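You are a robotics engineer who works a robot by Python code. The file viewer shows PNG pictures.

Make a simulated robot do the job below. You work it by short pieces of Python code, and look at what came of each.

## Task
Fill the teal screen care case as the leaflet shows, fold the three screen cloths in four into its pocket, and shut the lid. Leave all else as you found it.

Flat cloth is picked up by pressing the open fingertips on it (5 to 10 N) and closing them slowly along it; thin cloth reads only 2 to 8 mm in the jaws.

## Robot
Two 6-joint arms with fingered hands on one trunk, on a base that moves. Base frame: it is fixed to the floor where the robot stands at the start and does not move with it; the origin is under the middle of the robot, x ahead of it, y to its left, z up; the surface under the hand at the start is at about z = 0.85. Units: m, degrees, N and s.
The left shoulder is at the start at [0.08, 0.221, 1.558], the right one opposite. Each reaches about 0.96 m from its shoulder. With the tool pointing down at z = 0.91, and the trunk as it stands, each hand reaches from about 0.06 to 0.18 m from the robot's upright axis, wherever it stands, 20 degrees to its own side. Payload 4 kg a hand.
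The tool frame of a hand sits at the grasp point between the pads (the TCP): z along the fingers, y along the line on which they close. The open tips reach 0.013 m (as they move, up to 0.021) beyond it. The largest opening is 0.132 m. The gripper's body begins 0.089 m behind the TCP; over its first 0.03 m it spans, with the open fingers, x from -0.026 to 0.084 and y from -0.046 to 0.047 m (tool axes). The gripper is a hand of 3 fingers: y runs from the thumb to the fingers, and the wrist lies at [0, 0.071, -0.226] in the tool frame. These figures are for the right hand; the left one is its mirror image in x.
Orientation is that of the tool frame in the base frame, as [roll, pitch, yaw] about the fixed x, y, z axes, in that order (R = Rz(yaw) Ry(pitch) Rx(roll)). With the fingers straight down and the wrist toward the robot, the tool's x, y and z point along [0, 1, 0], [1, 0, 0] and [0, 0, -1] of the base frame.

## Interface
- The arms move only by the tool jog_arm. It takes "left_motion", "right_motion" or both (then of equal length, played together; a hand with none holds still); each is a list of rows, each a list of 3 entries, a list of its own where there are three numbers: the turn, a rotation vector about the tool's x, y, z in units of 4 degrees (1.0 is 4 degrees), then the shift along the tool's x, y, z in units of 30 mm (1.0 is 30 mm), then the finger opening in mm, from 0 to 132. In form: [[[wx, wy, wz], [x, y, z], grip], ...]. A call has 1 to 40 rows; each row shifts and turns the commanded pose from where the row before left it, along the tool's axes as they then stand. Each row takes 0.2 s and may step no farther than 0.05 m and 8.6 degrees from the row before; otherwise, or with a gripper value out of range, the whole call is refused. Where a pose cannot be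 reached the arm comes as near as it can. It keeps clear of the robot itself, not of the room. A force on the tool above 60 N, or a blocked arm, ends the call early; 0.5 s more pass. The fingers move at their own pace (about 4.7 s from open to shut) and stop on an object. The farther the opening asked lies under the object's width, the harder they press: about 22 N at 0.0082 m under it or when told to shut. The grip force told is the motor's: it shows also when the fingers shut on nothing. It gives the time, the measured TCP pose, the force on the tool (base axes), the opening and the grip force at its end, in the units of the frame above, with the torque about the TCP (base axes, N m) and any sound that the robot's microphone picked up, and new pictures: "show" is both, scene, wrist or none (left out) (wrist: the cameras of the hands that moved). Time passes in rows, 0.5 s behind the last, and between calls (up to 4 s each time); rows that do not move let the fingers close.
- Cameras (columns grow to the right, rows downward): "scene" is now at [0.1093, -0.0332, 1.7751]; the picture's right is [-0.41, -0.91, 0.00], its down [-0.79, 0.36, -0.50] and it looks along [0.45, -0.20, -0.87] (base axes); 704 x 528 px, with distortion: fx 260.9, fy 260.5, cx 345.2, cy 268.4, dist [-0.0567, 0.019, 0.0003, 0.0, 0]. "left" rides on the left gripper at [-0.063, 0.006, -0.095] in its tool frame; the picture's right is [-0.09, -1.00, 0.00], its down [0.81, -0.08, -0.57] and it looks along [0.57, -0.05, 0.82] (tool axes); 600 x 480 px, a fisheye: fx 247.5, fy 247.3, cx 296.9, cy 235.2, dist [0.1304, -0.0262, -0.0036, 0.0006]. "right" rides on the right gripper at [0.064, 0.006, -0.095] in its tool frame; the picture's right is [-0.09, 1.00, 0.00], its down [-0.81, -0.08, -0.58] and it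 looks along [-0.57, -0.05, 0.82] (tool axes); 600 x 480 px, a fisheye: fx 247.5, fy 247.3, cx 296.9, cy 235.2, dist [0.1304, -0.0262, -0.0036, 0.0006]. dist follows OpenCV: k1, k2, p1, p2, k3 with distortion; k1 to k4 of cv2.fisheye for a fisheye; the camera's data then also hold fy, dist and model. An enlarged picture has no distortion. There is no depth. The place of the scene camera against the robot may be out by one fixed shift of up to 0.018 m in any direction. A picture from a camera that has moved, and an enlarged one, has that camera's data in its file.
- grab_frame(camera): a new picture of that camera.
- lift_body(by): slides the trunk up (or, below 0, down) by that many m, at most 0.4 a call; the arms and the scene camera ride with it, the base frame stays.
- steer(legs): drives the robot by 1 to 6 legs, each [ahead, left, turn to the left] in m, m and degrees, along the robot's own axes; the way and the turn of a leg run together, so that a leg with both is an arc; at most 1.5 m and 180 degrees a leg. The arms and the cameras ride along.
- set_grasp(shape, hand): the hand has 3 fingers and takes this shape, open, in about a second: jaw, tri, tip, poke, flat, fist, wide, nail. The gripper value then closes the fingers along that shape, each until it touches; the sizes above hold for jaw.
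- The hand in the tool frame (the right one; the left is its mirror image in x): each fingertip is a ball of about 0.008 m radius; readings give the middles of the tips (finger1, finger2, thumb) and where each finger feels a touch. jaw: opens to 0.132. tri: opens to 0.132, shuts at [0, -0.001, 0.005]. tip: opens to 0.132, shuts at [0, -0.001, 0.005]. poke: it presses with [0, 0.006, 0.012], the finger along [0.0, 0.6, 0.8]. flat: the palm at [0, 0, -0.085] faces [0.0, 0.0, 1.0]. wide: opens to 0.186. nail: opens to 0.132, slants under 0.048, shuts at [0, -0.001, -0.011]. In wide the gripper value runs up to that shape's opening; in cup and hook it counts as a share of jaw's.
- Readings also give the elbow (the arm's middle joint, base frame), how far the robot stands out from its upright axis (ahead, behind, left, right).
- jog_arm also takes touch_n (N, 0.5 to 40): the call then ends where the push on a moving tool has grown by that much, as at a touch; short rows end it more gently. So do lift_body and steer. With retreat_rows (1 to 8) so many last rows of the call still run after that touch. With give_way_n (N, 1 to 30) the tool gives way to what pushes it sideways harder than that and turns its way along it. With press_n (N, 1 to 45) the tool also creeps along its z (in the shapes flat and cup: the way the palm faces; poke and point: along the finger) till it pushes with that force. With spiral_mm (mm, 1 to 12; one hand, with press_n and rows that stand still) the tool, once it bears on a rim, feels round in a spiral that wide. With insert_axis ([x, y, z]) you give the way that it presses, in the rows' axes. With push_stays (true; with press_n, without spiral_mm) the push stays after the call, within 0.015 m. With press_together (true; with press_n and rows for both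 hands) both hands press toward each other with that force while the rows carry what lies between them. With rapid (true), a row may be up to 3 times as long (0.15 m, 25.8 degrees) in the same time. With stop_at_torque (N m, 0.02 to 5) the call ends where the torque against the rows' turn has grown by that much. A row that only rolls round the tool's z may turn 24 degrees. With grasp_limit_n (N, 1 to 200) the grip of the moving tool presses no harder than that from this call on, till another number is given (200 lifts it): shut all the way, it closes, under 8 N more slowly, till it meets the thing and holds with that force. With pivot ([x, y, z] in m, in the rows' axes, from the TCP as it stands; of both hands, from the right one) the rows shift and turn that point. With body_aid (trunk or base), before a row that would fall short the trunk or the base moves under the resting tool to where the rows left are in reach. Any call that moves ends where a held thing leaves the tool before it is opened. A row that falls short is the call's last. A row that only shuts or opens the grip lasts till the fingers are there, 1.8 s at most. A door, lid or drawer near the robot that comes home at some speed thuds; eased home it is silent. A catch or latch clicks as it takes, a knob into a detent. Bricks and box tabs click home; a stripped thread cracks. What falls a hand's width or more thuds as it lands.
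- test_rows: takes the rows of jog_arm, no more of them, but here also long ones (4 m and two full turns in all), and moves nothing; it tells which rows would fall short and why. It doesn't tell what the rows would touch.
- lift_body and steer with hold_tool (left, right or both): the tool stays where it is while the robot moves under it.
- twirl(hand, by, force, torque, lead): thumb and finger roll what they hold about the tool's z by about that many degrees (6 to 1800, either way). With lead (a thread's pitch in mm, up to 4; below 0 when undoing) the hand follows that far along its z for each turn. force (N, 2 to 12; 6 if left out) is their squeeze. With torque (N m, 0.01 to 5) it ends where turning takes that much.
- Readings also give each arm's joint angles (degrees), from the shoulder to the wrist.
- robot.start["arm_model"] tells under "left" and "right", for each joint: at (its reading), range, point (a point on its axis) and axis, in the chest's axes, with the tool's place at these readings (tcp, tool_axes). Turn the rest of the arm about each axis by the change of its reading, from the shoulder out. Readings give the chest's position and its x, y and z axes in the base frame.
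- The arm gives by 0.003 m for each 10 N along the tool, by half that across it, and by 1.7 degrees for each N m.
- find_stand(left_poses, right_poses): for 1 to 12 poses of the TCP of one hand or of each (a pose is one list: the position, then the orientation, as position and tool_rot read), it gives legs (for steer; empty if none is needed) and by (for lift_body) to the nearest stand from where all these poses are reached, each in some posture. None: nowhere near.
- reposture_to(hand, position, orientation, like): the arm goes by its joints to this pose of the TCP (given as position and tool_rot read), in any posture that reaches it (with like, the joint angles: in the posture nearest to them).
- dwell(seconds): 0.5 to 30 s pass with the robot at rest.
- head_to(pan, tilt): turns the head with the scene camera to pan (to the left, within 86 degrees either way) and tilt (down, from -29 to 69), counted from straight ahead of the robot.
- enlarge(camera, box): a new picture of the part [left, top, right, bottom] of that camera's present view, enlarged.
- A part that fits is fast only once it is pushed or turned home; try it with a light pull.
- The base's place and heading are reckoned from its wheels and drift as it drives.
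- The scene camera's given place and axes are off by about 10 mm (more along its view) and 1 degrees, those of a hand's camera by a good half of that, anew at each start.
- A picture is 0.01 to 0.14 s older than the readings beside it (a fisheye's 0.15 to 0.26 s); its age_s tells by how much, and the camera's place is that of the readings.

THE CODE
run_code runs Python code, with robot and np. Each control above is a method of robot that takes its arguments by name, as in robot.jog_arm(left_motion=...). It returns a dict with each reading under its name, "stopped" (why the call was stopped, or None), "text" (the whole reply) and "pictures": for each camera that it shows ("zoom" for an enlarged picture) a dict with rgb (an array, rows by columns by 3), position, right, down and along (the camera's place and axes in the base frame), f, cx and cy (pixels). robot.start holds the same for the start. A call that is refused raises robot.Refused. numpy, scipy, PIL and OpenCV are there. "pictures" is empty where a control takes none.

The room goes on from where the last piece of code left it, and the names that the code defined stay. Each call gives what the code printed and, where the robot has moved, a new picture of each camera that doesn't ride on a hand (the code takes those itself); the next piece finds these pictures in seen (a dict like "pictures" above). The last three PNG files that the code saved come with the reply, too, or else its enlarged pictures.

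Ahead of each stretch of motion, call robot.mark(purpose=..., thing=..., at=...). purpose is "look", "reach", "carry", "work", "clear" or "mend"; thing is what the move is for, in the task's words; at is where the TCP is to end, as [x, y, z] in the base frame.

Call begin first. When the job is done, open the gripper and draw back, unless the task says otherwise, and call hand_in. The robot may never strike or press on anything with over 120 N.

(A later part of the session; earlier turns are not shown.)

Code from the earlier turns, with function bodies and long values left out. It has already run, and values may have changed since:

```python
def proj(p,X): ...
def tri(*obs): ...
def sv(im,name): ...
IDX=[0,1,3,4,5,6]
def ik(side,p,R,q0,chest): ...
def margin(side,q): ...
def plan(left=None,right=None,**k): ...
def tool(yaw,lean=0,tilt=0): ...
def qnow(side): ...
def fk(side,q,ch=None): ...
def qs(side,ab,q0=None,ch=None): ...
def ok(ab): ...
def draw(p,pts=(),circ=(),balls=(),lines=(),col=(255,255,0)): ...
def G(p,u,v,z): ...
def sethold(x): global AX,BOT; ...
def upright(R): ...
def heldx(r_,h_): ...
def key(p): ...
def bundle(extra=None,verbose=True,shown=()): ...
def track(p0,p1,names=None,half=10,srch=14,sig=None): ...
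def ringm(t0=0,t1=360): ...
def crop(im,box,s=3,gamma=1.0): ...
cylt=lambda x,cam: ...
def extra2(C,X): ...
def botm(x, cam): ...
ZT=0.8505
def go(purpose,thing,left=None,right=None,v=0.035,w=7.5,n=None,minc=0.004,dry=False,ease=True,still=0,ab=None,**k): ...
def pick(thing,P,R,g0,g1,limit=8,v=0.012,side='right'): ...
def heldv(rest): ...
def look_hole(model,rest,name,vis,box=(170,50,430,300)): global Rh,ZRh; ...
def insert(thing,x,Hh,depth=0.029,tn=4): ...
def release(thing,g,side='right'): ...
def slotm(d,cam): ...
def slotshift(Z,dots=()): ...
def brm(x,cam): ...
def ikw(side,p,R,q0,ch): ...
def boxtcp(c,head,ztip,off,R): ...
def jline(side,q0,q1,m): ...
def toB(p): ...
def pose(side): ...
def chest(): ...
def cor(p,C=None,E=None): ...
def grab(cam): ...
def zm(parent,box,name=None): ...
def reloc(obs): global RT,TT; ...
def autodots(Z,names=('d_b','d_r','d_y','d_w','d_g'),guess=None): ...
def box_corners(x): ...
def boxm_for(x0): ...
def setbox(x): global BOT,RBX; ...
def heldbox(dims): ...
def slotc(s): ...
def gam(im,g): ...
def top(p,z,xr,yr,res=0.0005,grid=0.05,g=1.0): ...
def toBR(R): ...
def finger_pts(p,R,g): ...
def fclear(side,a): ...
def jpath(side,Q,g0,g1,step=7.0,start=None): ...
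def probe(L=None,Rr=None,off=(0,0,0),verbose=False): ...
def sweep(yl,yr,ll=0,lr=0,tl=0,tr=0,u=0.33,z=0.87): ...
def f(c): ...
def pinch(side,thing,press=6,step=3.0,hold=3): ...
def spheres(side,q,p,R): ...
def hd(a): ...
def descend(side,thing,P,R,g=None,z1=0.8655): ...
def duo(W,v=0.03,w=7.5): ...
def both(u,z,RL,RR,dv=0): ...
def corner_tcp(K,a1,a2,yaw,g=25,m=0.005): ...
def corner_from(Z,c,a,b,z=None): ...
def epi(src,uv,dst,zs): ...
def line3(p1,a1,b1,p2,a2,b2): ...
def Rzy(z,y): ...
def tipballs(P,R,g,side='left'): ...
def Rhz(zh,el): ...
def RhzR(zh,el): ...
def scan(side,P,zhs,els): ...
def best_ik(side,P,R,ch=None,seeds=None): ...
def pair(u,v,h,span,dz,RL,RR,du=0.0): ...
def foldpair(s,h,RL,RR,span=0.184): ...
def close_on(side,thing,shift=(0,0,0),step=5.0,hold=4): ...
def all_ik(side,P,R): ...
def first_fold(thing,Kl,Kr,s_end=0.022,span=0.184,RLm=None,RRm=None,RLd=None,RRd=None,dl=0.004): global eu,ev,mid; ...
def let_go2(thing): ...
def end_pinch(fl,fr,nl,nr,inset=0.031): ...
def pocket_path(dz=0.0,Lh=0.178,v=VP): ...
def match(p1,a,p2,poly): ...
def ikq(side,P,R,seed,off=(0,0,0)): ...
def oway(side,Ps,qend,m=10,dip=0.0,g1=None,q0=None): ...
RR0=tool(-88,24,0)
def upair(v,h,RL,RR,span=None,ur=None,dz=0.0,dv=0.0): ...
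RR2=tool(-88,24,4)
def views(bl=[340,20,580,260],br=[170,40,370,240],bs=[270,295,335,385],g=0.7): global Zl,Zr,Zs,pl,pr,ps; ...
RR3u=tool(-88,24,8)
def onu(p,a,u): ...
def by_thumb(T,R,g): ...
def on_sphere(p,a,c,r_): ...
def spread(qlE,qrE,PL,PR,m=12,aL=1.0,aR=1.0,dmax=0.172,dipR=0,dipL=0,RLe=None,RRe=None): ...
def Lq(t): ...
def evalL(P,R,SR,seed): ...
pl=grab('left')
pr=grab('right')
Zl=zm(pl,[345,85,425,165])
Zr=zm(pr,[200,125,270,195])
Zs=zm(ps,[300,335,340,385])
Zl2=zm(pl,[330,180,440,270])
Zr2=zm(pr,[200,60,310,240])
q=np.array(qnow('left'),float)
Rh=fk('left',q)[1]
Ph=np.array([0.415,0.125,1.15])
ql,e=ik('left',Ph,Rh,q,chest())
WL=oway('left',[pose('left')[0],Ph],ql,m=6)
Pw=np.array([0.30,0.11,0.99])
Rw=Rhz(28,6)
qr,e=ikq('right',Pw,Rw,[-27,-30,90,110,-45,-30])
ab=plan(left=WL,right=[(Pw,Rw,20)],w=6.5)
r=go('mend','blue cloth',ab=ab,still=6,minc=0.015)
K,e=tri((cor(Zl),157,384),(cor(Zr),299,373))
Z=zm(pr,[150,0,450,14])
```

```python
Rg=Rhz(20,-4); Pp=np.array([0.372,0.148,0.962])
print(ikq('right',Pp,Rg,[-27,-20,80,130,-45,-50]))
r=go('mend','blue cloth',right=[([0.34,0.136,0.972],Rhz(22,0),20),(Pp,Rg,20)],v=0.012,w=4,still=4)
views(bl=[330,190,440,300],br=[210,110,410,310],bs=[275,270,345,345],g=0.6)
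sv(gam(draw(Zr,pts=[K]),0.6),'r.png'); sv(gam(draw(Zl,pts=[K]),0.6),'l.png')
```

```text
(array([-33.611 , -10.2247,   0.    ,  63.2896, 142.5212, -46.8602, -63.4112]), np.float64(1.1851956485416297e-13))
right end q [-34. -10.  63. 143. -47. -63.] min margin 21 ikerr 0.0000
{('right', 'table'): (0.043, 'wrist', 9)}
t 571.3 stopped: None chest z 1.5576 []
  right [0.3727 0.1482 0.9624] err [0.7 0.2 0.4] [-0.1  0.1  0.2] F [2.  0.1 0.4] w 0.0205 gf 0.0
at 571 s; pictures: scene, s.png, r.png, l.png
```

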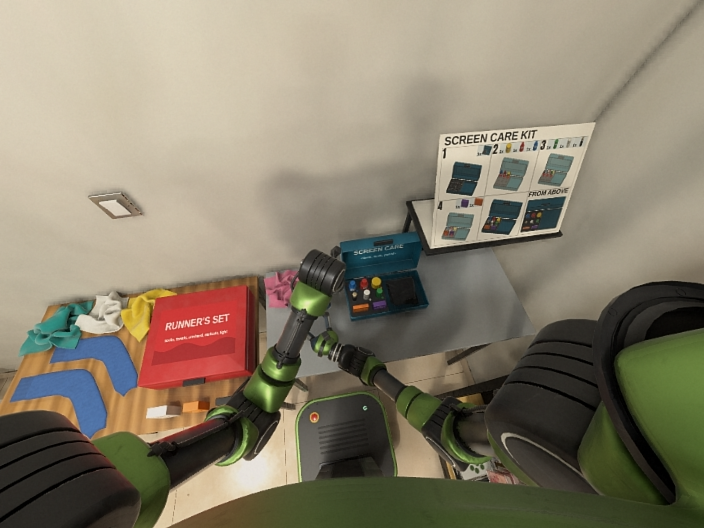

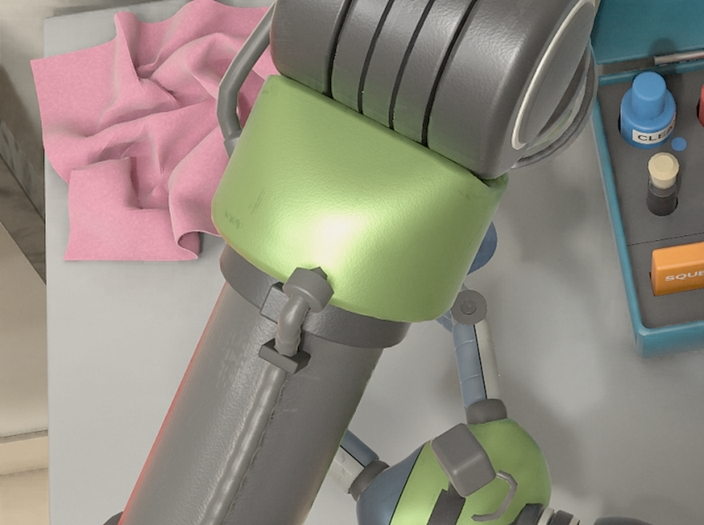

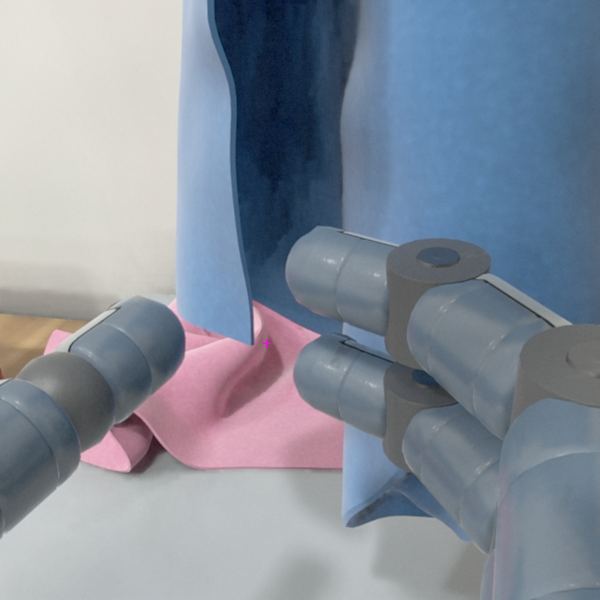

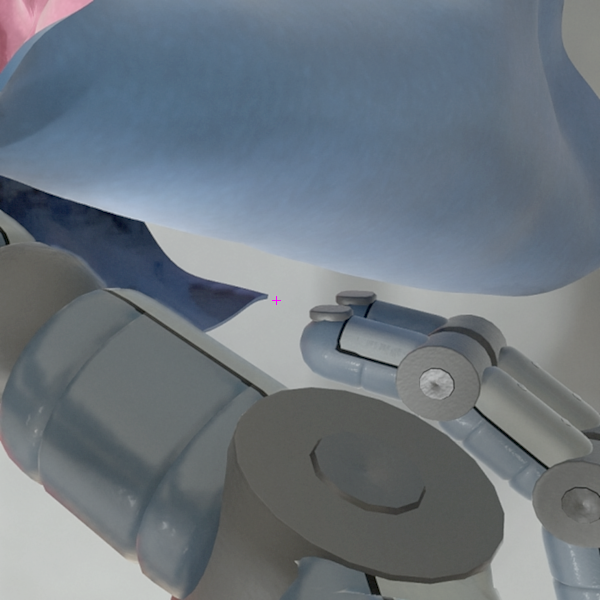

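```python
K,e=tri((cor(Zl),267,295),(cor(Zr),253,345)); print(K,e)
S_=[match(Zl,a,Zr,[(253,345),(215,332),(180,318),(178,300),(250,300),(343,335)]) for a in [(235,287),(200,277),(175,260)]]; print(S_)
for zh in (20,):
    Rg=Rhz(zh,-4); Pg=np.array([0.3955,0.1635,0.9635])
    Bs=tipballs(Pg,Rg,20)+[(Pg+Rg@np.array([x,0.05,-0.042]),0.011) for x in (0.012,-0.012)]+[(Pg+Rg@np.array([x,0.036,-0.012]),0.009) for x in (0.012,-0.012)]
    print(Rg.T@(K-Pg),[(Rg.T@(s[0]-Pg)).round(4) for s in S_])
    sv(gam(draw(Zl,balls=Bs),0.6),'l.png'); sv(gam(draw(Zr,balls=Bs),0.6),'r.png')
```

```text
[0.3944 0.1529 0.9487] [0.0005, 0.0005]
[(array([0.3975, 0.1601, 0.9485]), [0.0, 0.0]), (array([0.4012, 0.1687, 0.9485]), [0.0001, 0.0001]), (array([0.4065, 0.1754, 0.9469]), [0.0001, 0.0001])]
[-0.0144  0.0096 -0.0057] [array([-0.015 ,  0.0039, -0.0003]), array([-0.0155, -0.003 ,  0.0061]), array([-0.0176, -0.0074,  0.0132])]
at 571 s; pictures: l.png, r.png
```

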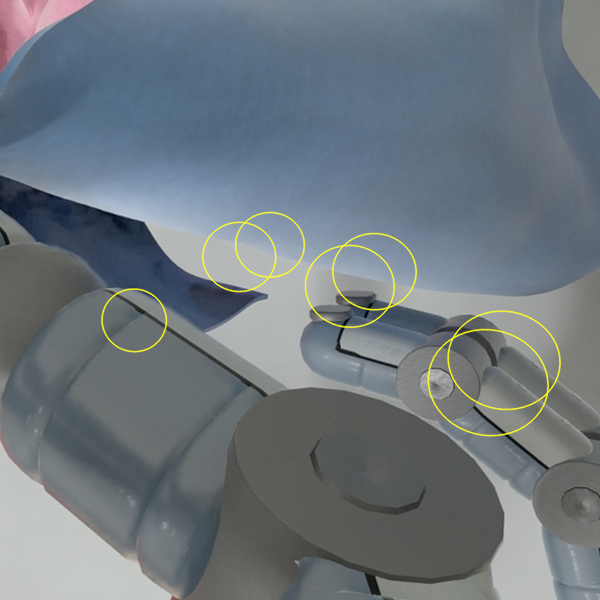

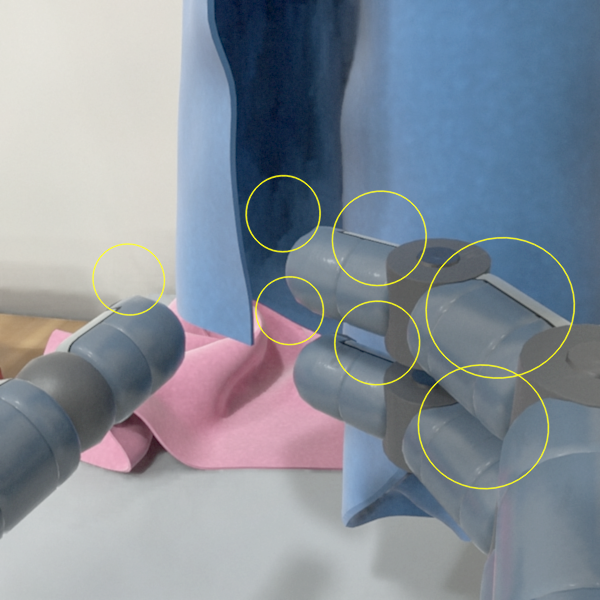

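```python
Pg=np.array([0.3955,0.164,0.963])
r=go('mend','blue cloth',right=[([0.385,0.155,0.9625],Rg,20),(Pg,Rg,20)],v=0.005,w=4,still=3)
views(bl=[330,190,440,300],br=[220,140,380,300],bs=[275,270,345,345],g=0.6)
```

```text
right end q [-34.  -6.  60. 142. -46. -63.] min margin 22 ikerr 0.0000
{('right', 'table'): (0.043, 'wrist', 2)}
t 573.4 stopped: None chest z 1.5576 []
  right [0.3951 0.1637 0.963 ] err [-0.4 -0.3  0. ] [-0.2  0.   0.2] F [ 2.3 -0.3  0.1] w 0.0205 gf 0.0
at 573 s; pictures: scene, l.png, r.png, s.png
```

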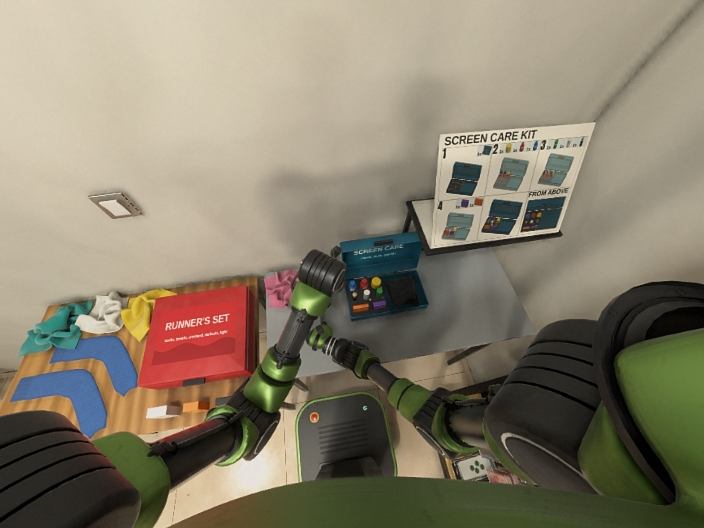

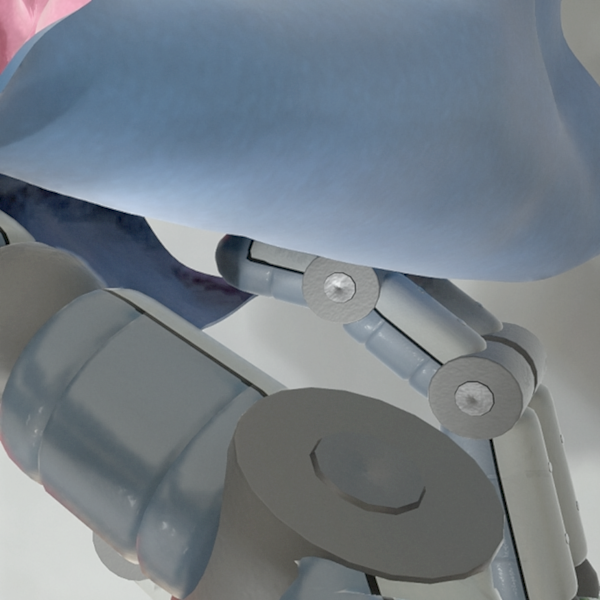

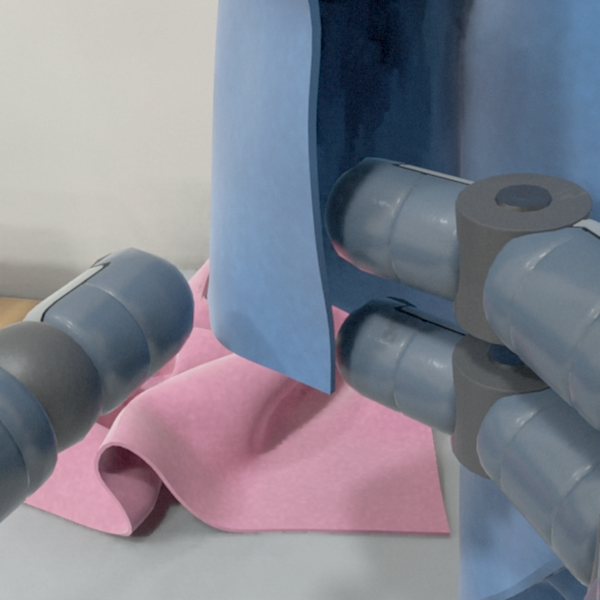

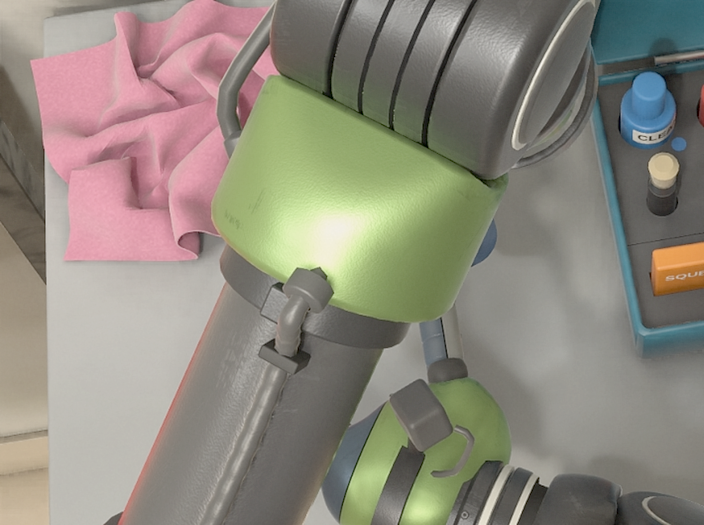

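```python
r=close_on('right','blue cloth',shift=(0,-0.002,0.003),step=4.0); print(r['right_fingertips'],np.linalg.norm(pose('left')[0]-pose('right')[0]))
views(bl=[330,190,440,300],br=[220,140,380,300],bs=[275,270,345,345],g=0.6)
```

```text
closed None 0.0063 21.7
[[0.0127, 0.0052, 0.0034], [-0.0117, 0.0049, 0.002], [-0.0006, -0.0039, 0.0001]] 0.19177158287921597
at 576 s; pictures: scene, l.png, r.png, s.png
```

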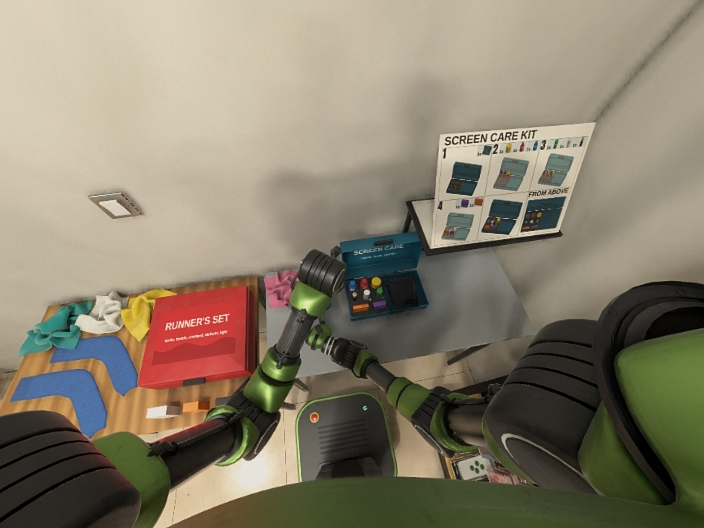

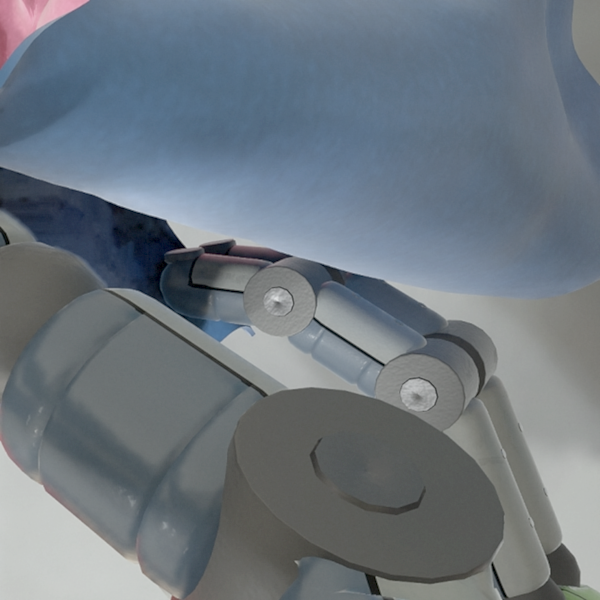

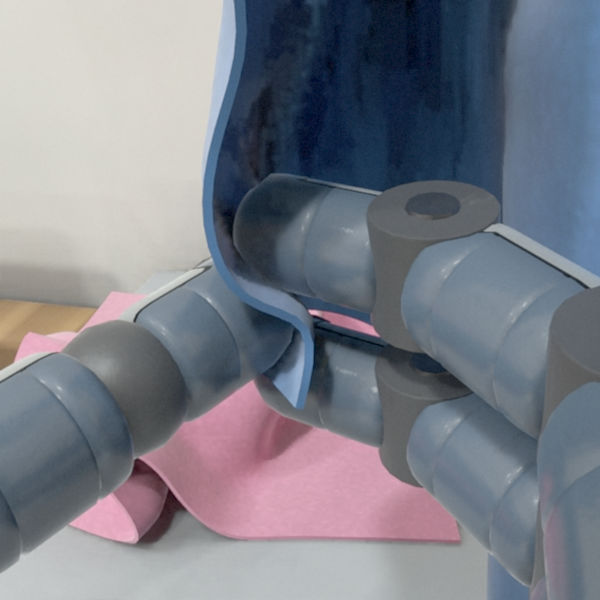

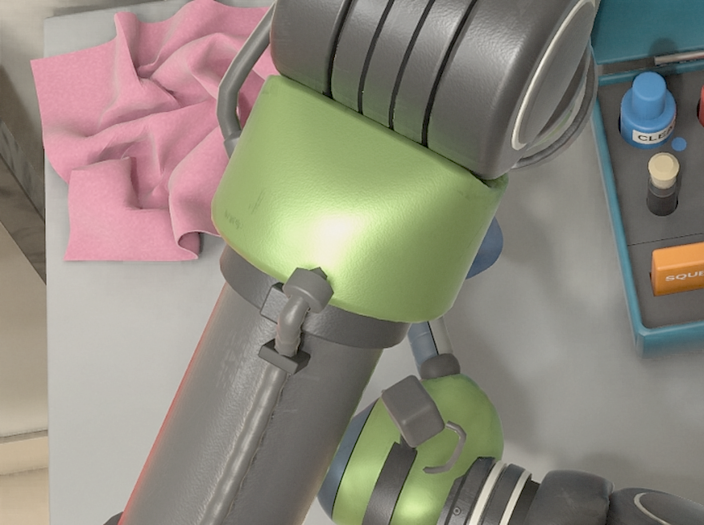

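```python
SP=0.186
keys=[(0.205,1.075,RR0),(0.14,1.03,RR0),(0.055,0.95,RR3u),(0.145,0.877,tool(-86,25,17))]
for k,(v_,h,RR) in enumerate(keys):
    P=np.array([0.17,v_,h]); q,e=ikq('right',P,RR,[-70,-19,120,-3,-60,150]); SR=spheres('right',q,P,RR)
    P=np.array([0.17+SP,v_,h]); print('key',k)
    for yaw in (80,95,110):
        best=[]
        for lean in (0,10,20,30):
            for tilt in (-40,-28,-16,-4):
                R=tool(yaw,lean,tilt); q,e,c,o=evalL(P,R,SR,[-10,10,90,60,-90,yaw])
                if e<1e-3 and c>0.015 and o>0.008 and margin('left',q)>2: best.append((lean,tilt,float(round(c,2)),int(margin('left',q))))
        print(' ',yaw,best)
```

```text
key 0
  80 [(0, -40, 0.04, 2), (0, -28, 0.04, 3), (0, -16, 0.03, 4), (0, -4, 0.02, 3), (10, -40, 0.03, 2)]
  95 [(0, -40, 0.05, 15), (0, -28, 0.04, 16), (0, -16, 0.03, 15), (10, -40, 0.05, 14), (10, -28, 0.04, 13), (10, -16, 0.03, 10), (10, -4, 0.02, 7), (20, -40, 0.04, 13), (20, -28, 0.03, 10), (20, -16, 0.02, 6), (30, -40, 0.03, 12), (30, -28, 0.02, 8)]
  110 [(0, -40, 0.05, 29), (0, -28, 0.04, 29), (0, -16, 0.03, 26), (10, -40, 0.05, 27), (10, -28, 0.04, 25), (10, -16, 0.03, 21), (10, -4, 0.02, 16), (20, -40, 0.05, 25), (20, -28, 0.04, 22), (20, -16, 0.04, 17), (20, -4, 0.02, 11), (30, -40, 0.05, 24), (30, -28, 0.04, 19), (30, -16, 0.03, 13)]
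key 1
  80 [(0, -40, 0.09, 13), (0, -28, 0.09, 15), (0, -16, 0.07, 16), (0, -4, 0.06, 15), (10, -40, 0.09, 12), (10, -28, 0.08, 12), (10, -16, 0.08, 11), (10, -4, 0.07, 9), (20, -40, 0.09, 11), (20, -28, 0.08, 9), (20, -16, 0.07, 7), (20, -4, 0.06, 5), (30, -40, 0.08, 10), (30, -28, 0.08, 7), (30, -16, 0.07, 4)]
  95 [(0, -40, 0.09, 27), (0, -28, 0.09, 28), (0, -16, 0.07, 28), (0, -4, 0.06, 25), (10, -40, 0.09, 25), (10, -28, 0.09, 24), (10, -16, 0.08, 22), (10, -4, 0.06, 19), (20, -40, 0.1, 23), (20, -28, 0.09, 21), (20, -16, 0.08, 18), (20, -4, 0.07, 14), (30, -40, 0.09, 22), (30, -28, 0.08, 18), (30, -16, 0.07, 14), (30, -4, 0.06, 10)]
  110 [(0, -40, 0.08, 41), (0, -28, 0.08, 36), (0, -16, 0.08, 33), (0, -4, 0.06, 34), (10, -40, 0.1, 40), (10, -28, 0.09, 39), (10, -16, 0.08, 34), (10, -4, 0.06, 28), (20, -40, 0.1, 37), (20, -28, 0.09, 34), (20, -16, 0.08, 29), (20, -4, 0.07, 23), (30, -40, 0.1, 35), (30, -28, 0.09, 31), (30, -16, 0.09, 25), (30, -4, 0.07, 19)]
key 2
  80 [(0, -40, 0.12, 27), (0, -28, 0.11, 31), (0, -16, 0.1, 33), (0, -4, 0.09, 33), (10, -40, 0.14, 26), (10, -28, 0.13, 28), (10, -16, 0.12, 28), (10, -4, 0.11, 27), (20, -40, 0.15, 24), (20, -28, 0.14, 25), (20, -16, 0.13, 24), (20, -4, 0.11, 22), (30, -40, 0.16, 23), (30, -28, 0.15, 23), (30, -16, 0.14, 21), (30, -4, 0.12, 19)]
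  95 [(0, -40, 0.1, 43), (0, -28, 0.09, 46), (0, -16, 0.08, 46), (0, -4, 0.08, 43), (10, -40, 0.12, 40), (10, -28, 0.11, 41), (10, -16, 0.11, 40), (10, -4, 0.11, 37), (20, -40, 0.13, 38), (20, -28, 0.13, 37), (20, -16, 0.13, 35), (20, -4, 0.12, 31), (30, -40, 0.15, 36), (30, -28, 0.15, 34), (30, -16, 0.14, 31), (30, -4, 0.13, 27)]
  110 [(0, -40, 0.08, 55), (0, -28, 0.07, 52), (0, -16, 0.08, 50), (0, -4, 0.09, 38), (10, -40, 0.09, 57), (10, -28, 0.09, 56), (10, -16, 0.1, 49), (10, -4, 0.11, 38), (20, -40, 0.11, 54), (20, -28, 0.11, 52), (20, -16, 0.12, 46), (20, -4, 0.12, 38), (30, -40, 0.13, 50), (30, -28, 0.14, 47), (30, -16, 0.13, 42), (30, -4, 0.13, 36)]
key 3
  80 [(0, -40, 0.1, 18), (0, -28, 0.09, 24), (0, -16, 0.09, 29), (0, -4, 0.07, 33), (10, -40, 0.11, 18), (10, -28, 0.1, 22), (10, -16, 0.09, 25), (10, -4, 0.08, 27), (20, -40, 0.14, 18), (20, -28, 0.11, 20), (20, -16, 0.1, 22), (20, -4, 0.09, 23), (30, -28, 0.15, 21), (30, -16, 0.13, 21), (30, -4, 0.11, 21)]
  95 [(0, -40, 0.09, 30), (0, -28, 0.09, 37), (0, -16, 0.08, 42), (0, -4, 0.07, 44), (10, -40, 0.1, 29), (10, -28, 0.09, 33), (10, -16, 0.09, 36), (10, -4, 0.08, 37), (20, -40, 0.1, 27), (20, -28, 0.09, 30), (20, -16, 0.09, 31), (20, -4, 0.08, 31), (30, -28, 0.11, 28), (30, -16, 0.1, 28), (30, -4, 0.1, 27)]
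  110 [(0, -40, 0.07, 45), (0, -28, 0.07, 53), (0, -16, 0.07, 56), (0, -4, 0.06, 55), (10, -40, 0.09, 42), (10, -28, 0.09, 47), (10, -16, 0.08, 48), (10, -4, 0.07, 47), (20, -40, 0.09, 40), (20, -28, 0.09, 42), (20, -16, 0.09, 42), (20, -4, 0.08, 40), (30, -28, 0.09, 38), (30, -16, 0.09, 37), (30, -4, 0.09, 35)]
at 576 s; pictures: none, as the robot has not moved
```

```python
UR=0.170; V0=0.205; H0=1.078; RLx=tool(98,20,-28)
ql,e=ikq('left',[UR+SP,V0,H0],RLx,[-10,10,90,60,-90,95]); print(ql[IDX].round(),e)
q0l=np.array(qnow('left'),float)
def Lq(t): return fk('left',q0l+(ql-q0l)*t)[1]
W=[(([0.412,0.135,1.143],Lq(0.2)),([0.378,0.155,0.968],Rhz(22,0))),
   (([0.408,0.15,1.138],Lq(0.4)),([0.35,0.143,0.975],Rhz(25,8))),
   (([0.402,0.165,1.132],Lq(0.6)),([0.315,0.135,0.986],Rhz(29,17))),
   (([0.394,0.18,1.122],Lq(0.8)),([0.278,0.138,1.002],Rhz(32,28))),
   (([0.382,0.192,1.108],Lq(0.95)),([0.237,0.155,1.026],Rhz(30,42))),
   (([0.367,0.2,1.092],RLx),([0.195,0.182,1.055],Rhz(18,56))),
   (([UR+SP,V0,H0],RLx),([UR,V0,H0],RR0))]
ab=duo(W,v=0.02,w=7.5)
print(np.round(np.array(qs('left',ab['left'])[0])[::3][:,IDX]).astype(int))
go('carry','blue cloth',ab=ab,dry=True)
```

```text
[   8.    2.  102.   72. -102.  123.] 1.541102506328855e-11
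rows 19 span [0.189 0.183 0.178 0.175 0.173 0.172 0.172 0.173 0.172 0.172 0.172 0.171 0.171 0.173 0.175 0.178 0.182 0.185 0.186]
[[ -38    7  118   -2 -106   94]
 [ -27   11  116   18 -112  106]
 [ -15   12  113   39 -112  117]
 [  -3   10  108   57 -107  125]
 [   5    7  104   69 -103  126]
 [   7    4  103   72 -102  124]
 [   8    2  102   72 -102  123]]
left end q [   8.    2.  102.   72. -102.  123.] min margin 3 ikerr 0.0000
right end q [-72. -16. 129.  -5. -67. 151.] min margin 18 ikerr 0.0000
{('right', 'table'): (0.049, 'wrist', 1), 'arms': (0.035, 'elbow', 'body', 19)}
NOT RUN 0.035 19
at 576 s; pictures: scene
```

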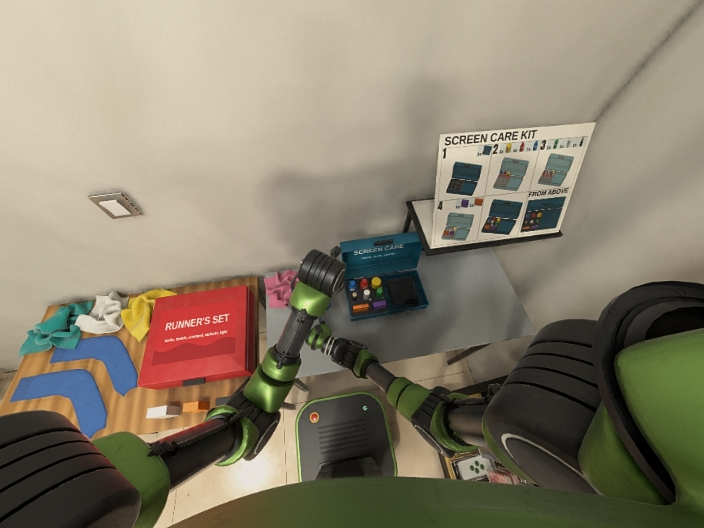

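```python
SP=0.184; W[-1]=(([UR+SP,V0,H0],RLx),([UR,V0,H0],RR0))
ab=duo(W,v=0.014,w=5.5)
r=go('carry','blue cloth',ab=ab,still=4)
views(bl=[150,30,500,330],br=[180,0,400,220],bs=[262,290,322,380])
```

```text
rows 26 span [0.19  0.181 0.176 0.173 0.172 0.173 0.172 0.172 0.171 0.172 0.176 0.18  0.183]
left end q [   8.    2.  103.   72. -102.  123.] min margin 3 ikerr 0.0000
right end q [-72. -16. 129.  -5. -67. 151.] min margin 18 ikerr 0.0000
{('right', 'table'): (0.048, 'wrist', 1), 'arms': (0.036, 'elbow', 'body', 26)}
t 582.8 stopped: None chest z 1.5576 []
  left [0.3541 0.2057 1.0783] err [0.1 0.7 0.3] [0.2 0.  0.1] F [-0.   0.5  0.6] w 0.0 gf 22.0
  right [0.1694 0.2063 1.0776] err [-0.6  1.3 -0.4] [ 0.4 -0.3 -0.5] F [ 1.1 -0.7  0.2] w 0.004 gf 22.3
at 583 s; pictures: scene, l.png, r.png, s.png
```

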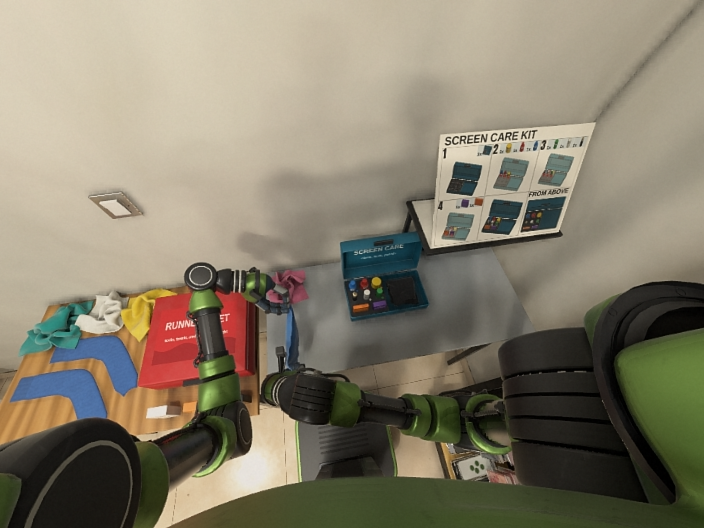

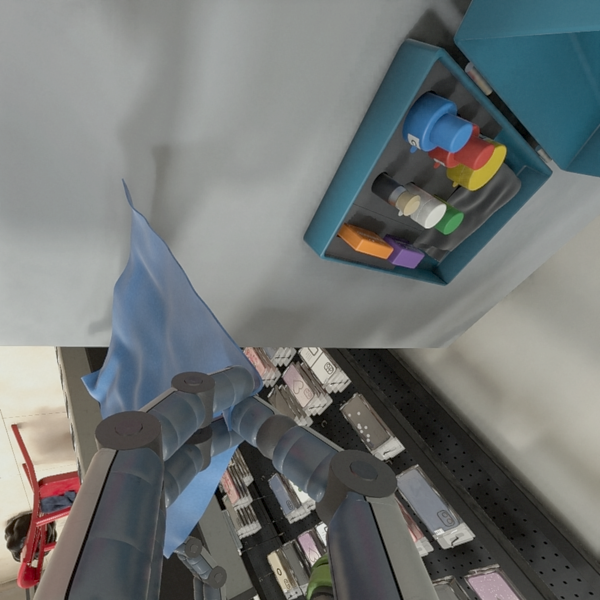

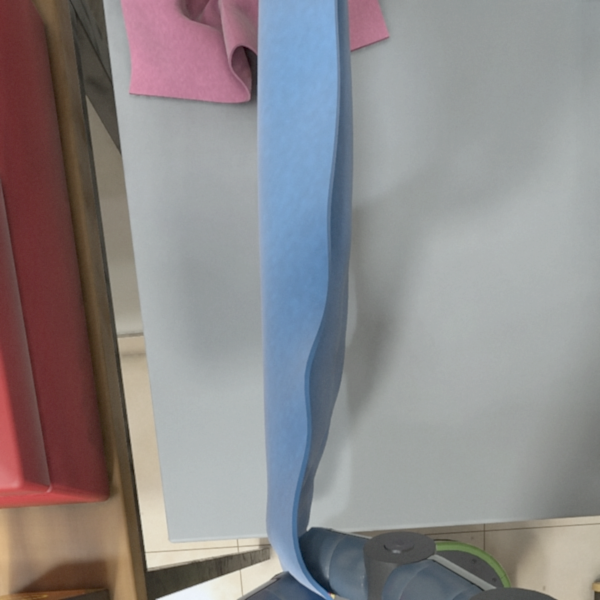

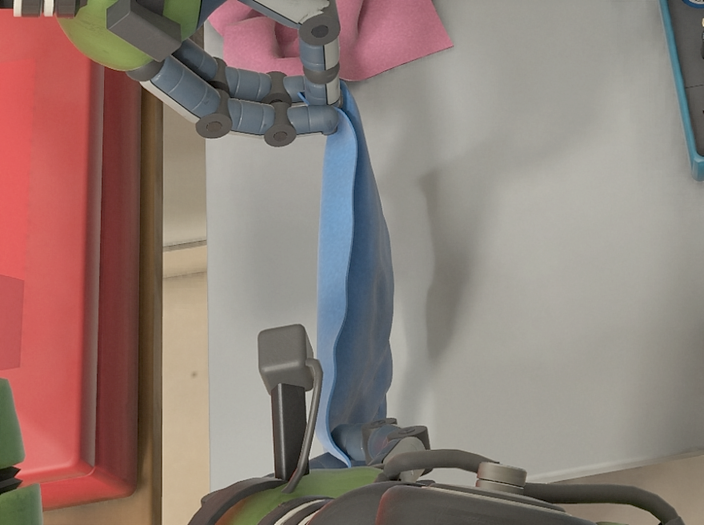

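```python
print(cor(pl)['position'])
print(on_sphere(Zl,(123,179),pose('left')[0],0.2),on_sphere(Zl,(82,378),pose('right')[0],0.195))
for a in [(123,179),(132,210),(128,262),(114,290),(108,355),(82,378)]: print(a,[G(Zl,*a,z).round(3) for z in (0.87,0.885,0.90)])
Zl2=zm(pl,[170,90,290,250]); sv(gam(Zl2['rgb'],0.7),'l.png')
```

```text
[0.4431 0.2766 1.1362]
[array([0.4669, 0.297 , 1.2159]), array([0.366 , 0.2107, 0.8787])] [array([0.3546, 0.263 , 1.0544]), array([0.171 , 0.2347, 0.8847])]
(123, 179) [array([0.363, 0.208, 0.87 ]), array([0.368, 0.212, 0.885]), array([0.372, 0.216, 0.9  ])]
(132, 210) [array([0.345, 0.2  , 0.87 ]), array([0.35 , 0.204, 0.885]), array([0.356, 0.208, 0.9  ])]
(128, 262) [array([0.303, 0.198, 0.87 ]), array([0.311, 0.202, 0.885]), array([0.319, 0.206, 0.9  ])]
(114, 290) [array([0.274, 0.207, 0.87 ]), array([0.283, 0.211, 0.885]), array([0.293, 0.215, 0.9  ])]
(108, 355) [array([0.192, 0.206, 0.87 ]), array([0.206, 0.21 , 0.885]), array([0.22 , 0.214, 0.9  ])]
(82, 378) [array([0.155, 0.232, 0.87 ]), array([0.171, 0.235, 0.885]), array([0.188, 0.237, 0.9  ])]
at 583 s; pictures: l.png
```

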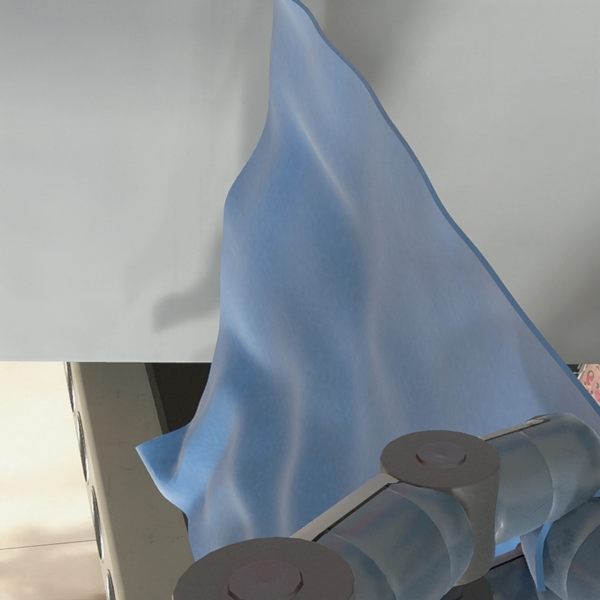

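```python
ab=duo([upair(0.207,1.058,RLx,RR0),upair(0.188,1.045,RLx,RR0),upair(0.15,1.034,RLx,RR0)],v=0.009)
r=go('work','blue cloth',ab=ab,still=2)
views(bl=[130,70,330,270],br=[170,40,370,240],bs=[270,295,335,385])
```

```text
rows 11 span [0.184 0.184 0.184 0.184 0.184 0.184 0.184 0.184 0.184 0.184 0.184]
left end q [ -0.   1.  97.  70. -93. 118.] min margin 13 ikerr 0.0000
right end q [-67. -26. 129.  -1. -57. 147.] min margin 18 ikerr 0.0000
{'arms': (0.036, 'elbow', 'body', 1)}
t 586.3 stopped: None chest z 1.5576 []
  left [0.3539 0.1487 1.034 ] err [-0.1 -1.3  0. ] [-0.2  0.2  0. ] F [-0.7  0.7  0.6] w 0.0 gf 22.5
  right [0.1697 0.1487 1.0332] err [-0.3 -1.3 -0.8] [-0.1 -0.2  0.1] F [0.6 0.3 0.2] w 0.004 gf 22.6
at 586 s; pictures: scene, l.png, r.png, s.png
```

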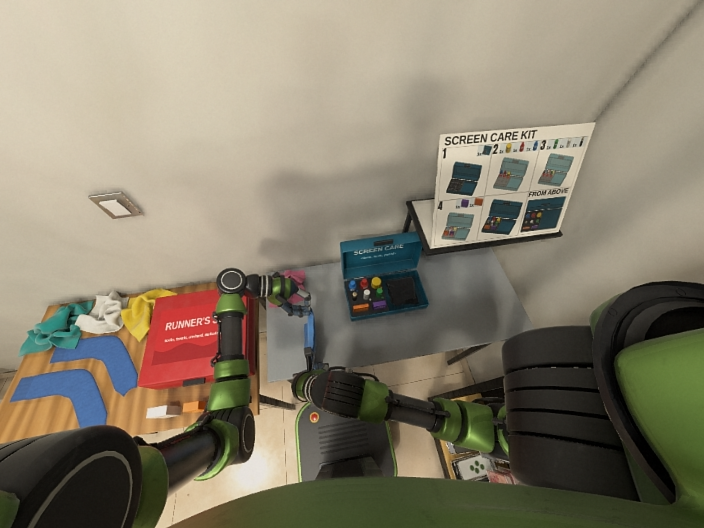

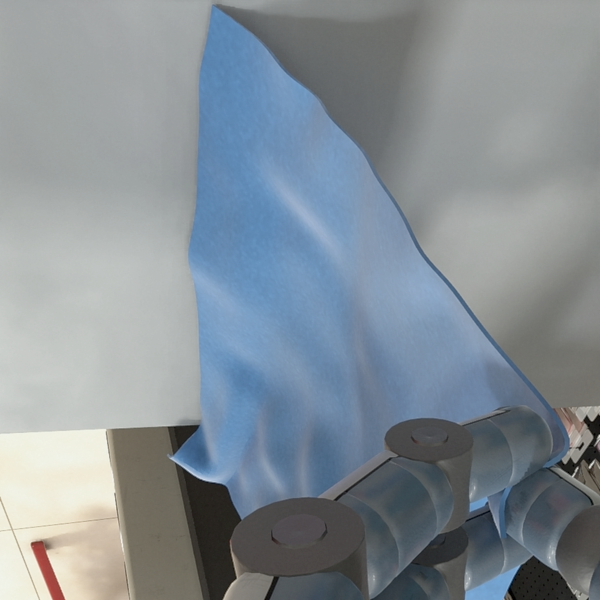

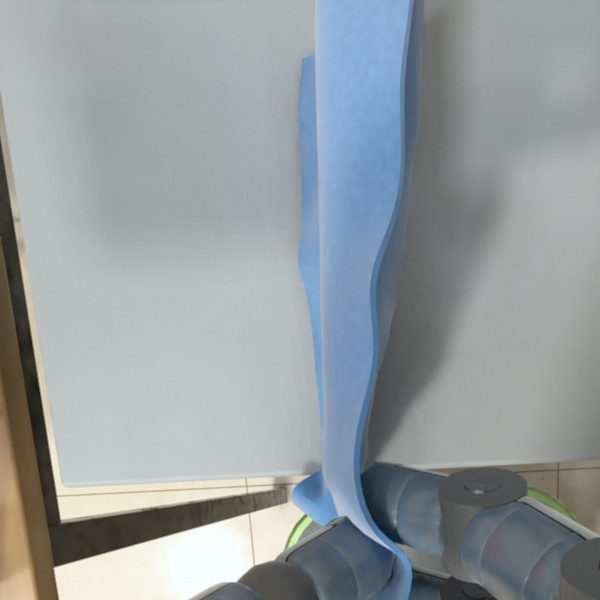

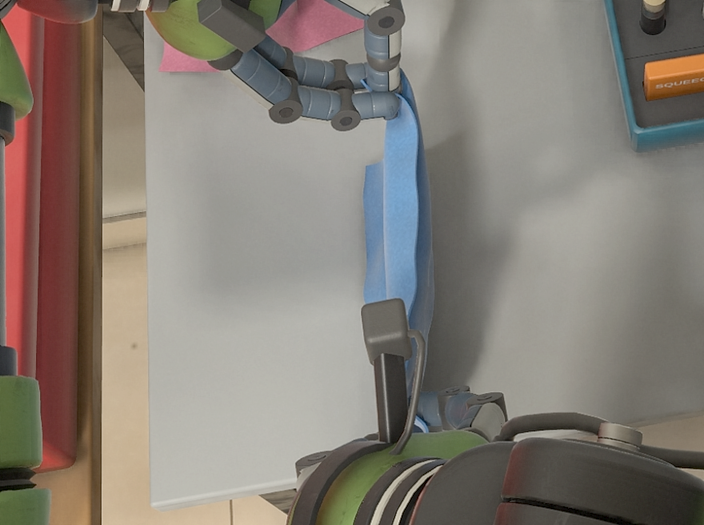

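```python
print([G(Zl,*a,ZT+0.002).round(3) for a in [(215,5),(198,120),(188,255),(200,340),(201,425)]])
RLy=tool(95,20,-30)
ab=duo([upair(0.122,1.012,RLx,RR2),upair(0.092,0.981,RLy,RR2),upair(0.066,0.947,RLy,RR3u)],v=0.011)
r=go('work','blue cloth',ab=ab,still=2)
views(bl=[20,30,380,330],br=[100,30,380,250],bs=[275,295,355,385])
```

```text
[array([0.371, 0.178, 0.852]), array([0.337, 0.183, 0.852]), array([0.286, 0.186, 0.852]), array([0.243, 0.181, 0.852]), array([0.188, 0.181, 0.852])]
rows 13 span [0.184 0.184 0.184 0.184 0.184 0.184 0.184 0.184 0.184 0.184 0.184 0.184 0.184]
left end q [-12.   5.  76.  73. -78. 106.] min margin 23 ikerr 0.0000
right end q [-62. -34. 119.  -2. -46. 144.] min margin 19 ikerr 0.0000
{}
t 589.9 stopped: None chest z 1.5576 []
  left [0.3546 0.0664 0.9468] err [ 0.6  0.4 -0.2] [0.1 0.  0. ] F [-1.7  0.1  0. ] w 0.0 gf 22.5
  right [0.1695 0.0657 0.9475] err [-0.5 -0.3  0.5] [0.2 0.2 0.1] F [ 0.7 -0.1  0.6] w 0.004 gf 21.4
at 590 s; pictures: scene, l.png, r.png, s.png
```

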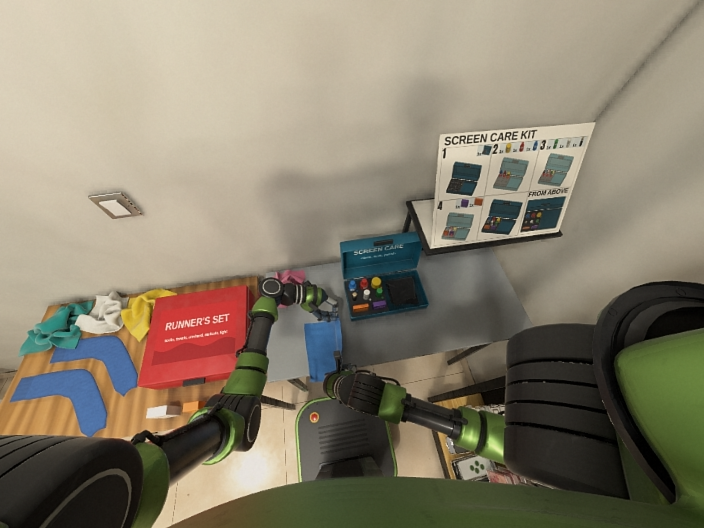

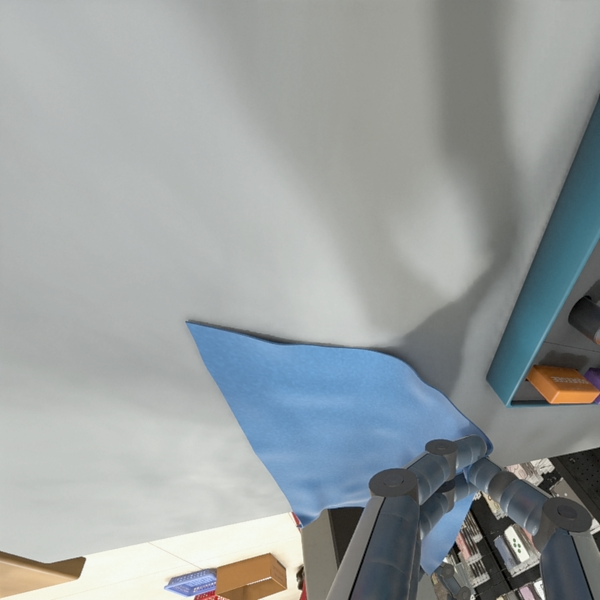

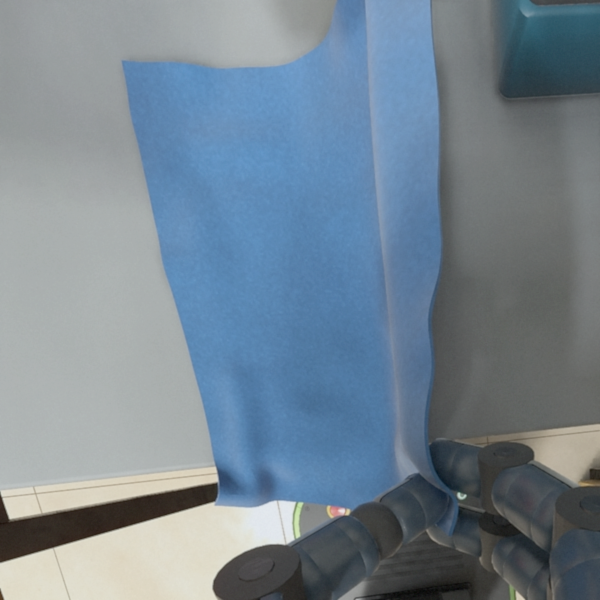

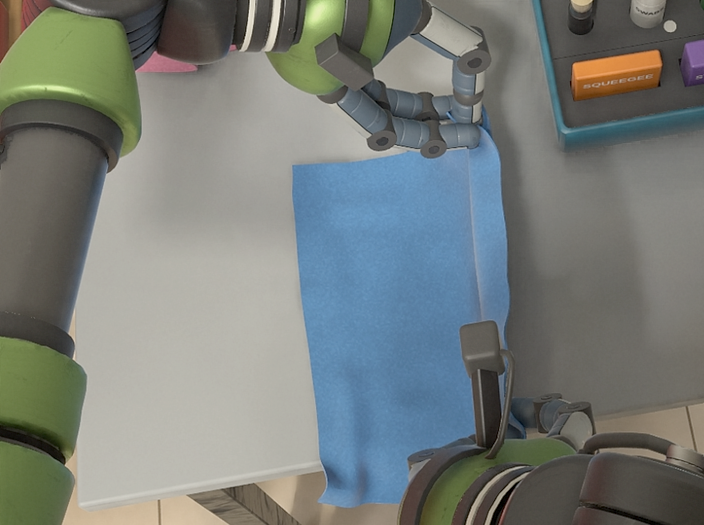

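```python
Kf,e=tri((cor(Zr),122,60),(cor(Zl),186,321)); print('far',Kf,e)
Kn,e=tri((cor(Zr),214,505),(cor(Zs),319,503)); print('near',Kn,e,G(Zr,218,470,ZT+0.002),G(Zr,300,503,ZT))
Kl=np.r_[Kf[:2],ZT]; Kr=np.array([0.160,0.183,ZT])
ab=first_fold('blue cloth',Kl,Kr,s_end=0.017,span=0.183,RLm=tool(93,20,-30),RRm=tool(-87,24,11),RLd=tool(92,20,-30),RRd=tool(-86,25,17),dl=0.0)
print(ab['left'][-1][0],ab['right'][-1][0])
r=go('work','blue cloth',ab=ab,still=2,minc=0.002)
if r: views(bl=[150,130,450,400],br=[170,0,450,240],bs=[275,295,355,385])
```

```text
far [0.3722 0.1787 0.8529] [0.0005, 0.0005]
near [0.1663 0.1784 0.8588] [0.0015, 0.0015] [0.1858 0.1762 0.8525] [0.1622 0.1365 0.8505]
rows 13 span [0.185 0.184 0.183 0.183 0.183 0.183 0.183 0.183 0.183 0.183 0.184 0.185 0.185]
[0.3583 0.162  0.8755] [0.1733 0.1657 0.8755]
left end q [  2.  11.  55.  70. -89.  87.] min margin 26 ikerr 0.0000
right end q [-75. -13.  93. -18. -51. 164.] min margin 8 ikerr 0.0000
{('left', 'table'): (0.022, 'pip', 13), ('left', 'redbox'): (0.043, 'wrist', 13), ('right', 'table'): (0.044, 'thumbIP', 13)}
t 593.2 stopped: None chest z 1.5576 []
  left [0.3578 0.163  0.8756] err [-0.5  1.   0.1] [0.1 0.1 0.1] F [-0.8 -0.2  0.7] w 0.0 gf 21.8
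  right [0.1734 0.1663 0.8756] err [0.1 0.6 0.1] [-0.1  0.1  0. ] F [ 0.1 -0.6  0.8] w 0.004 gf 22.0
at 593 s; pictures: scene, l.png, r.png, s.png
```

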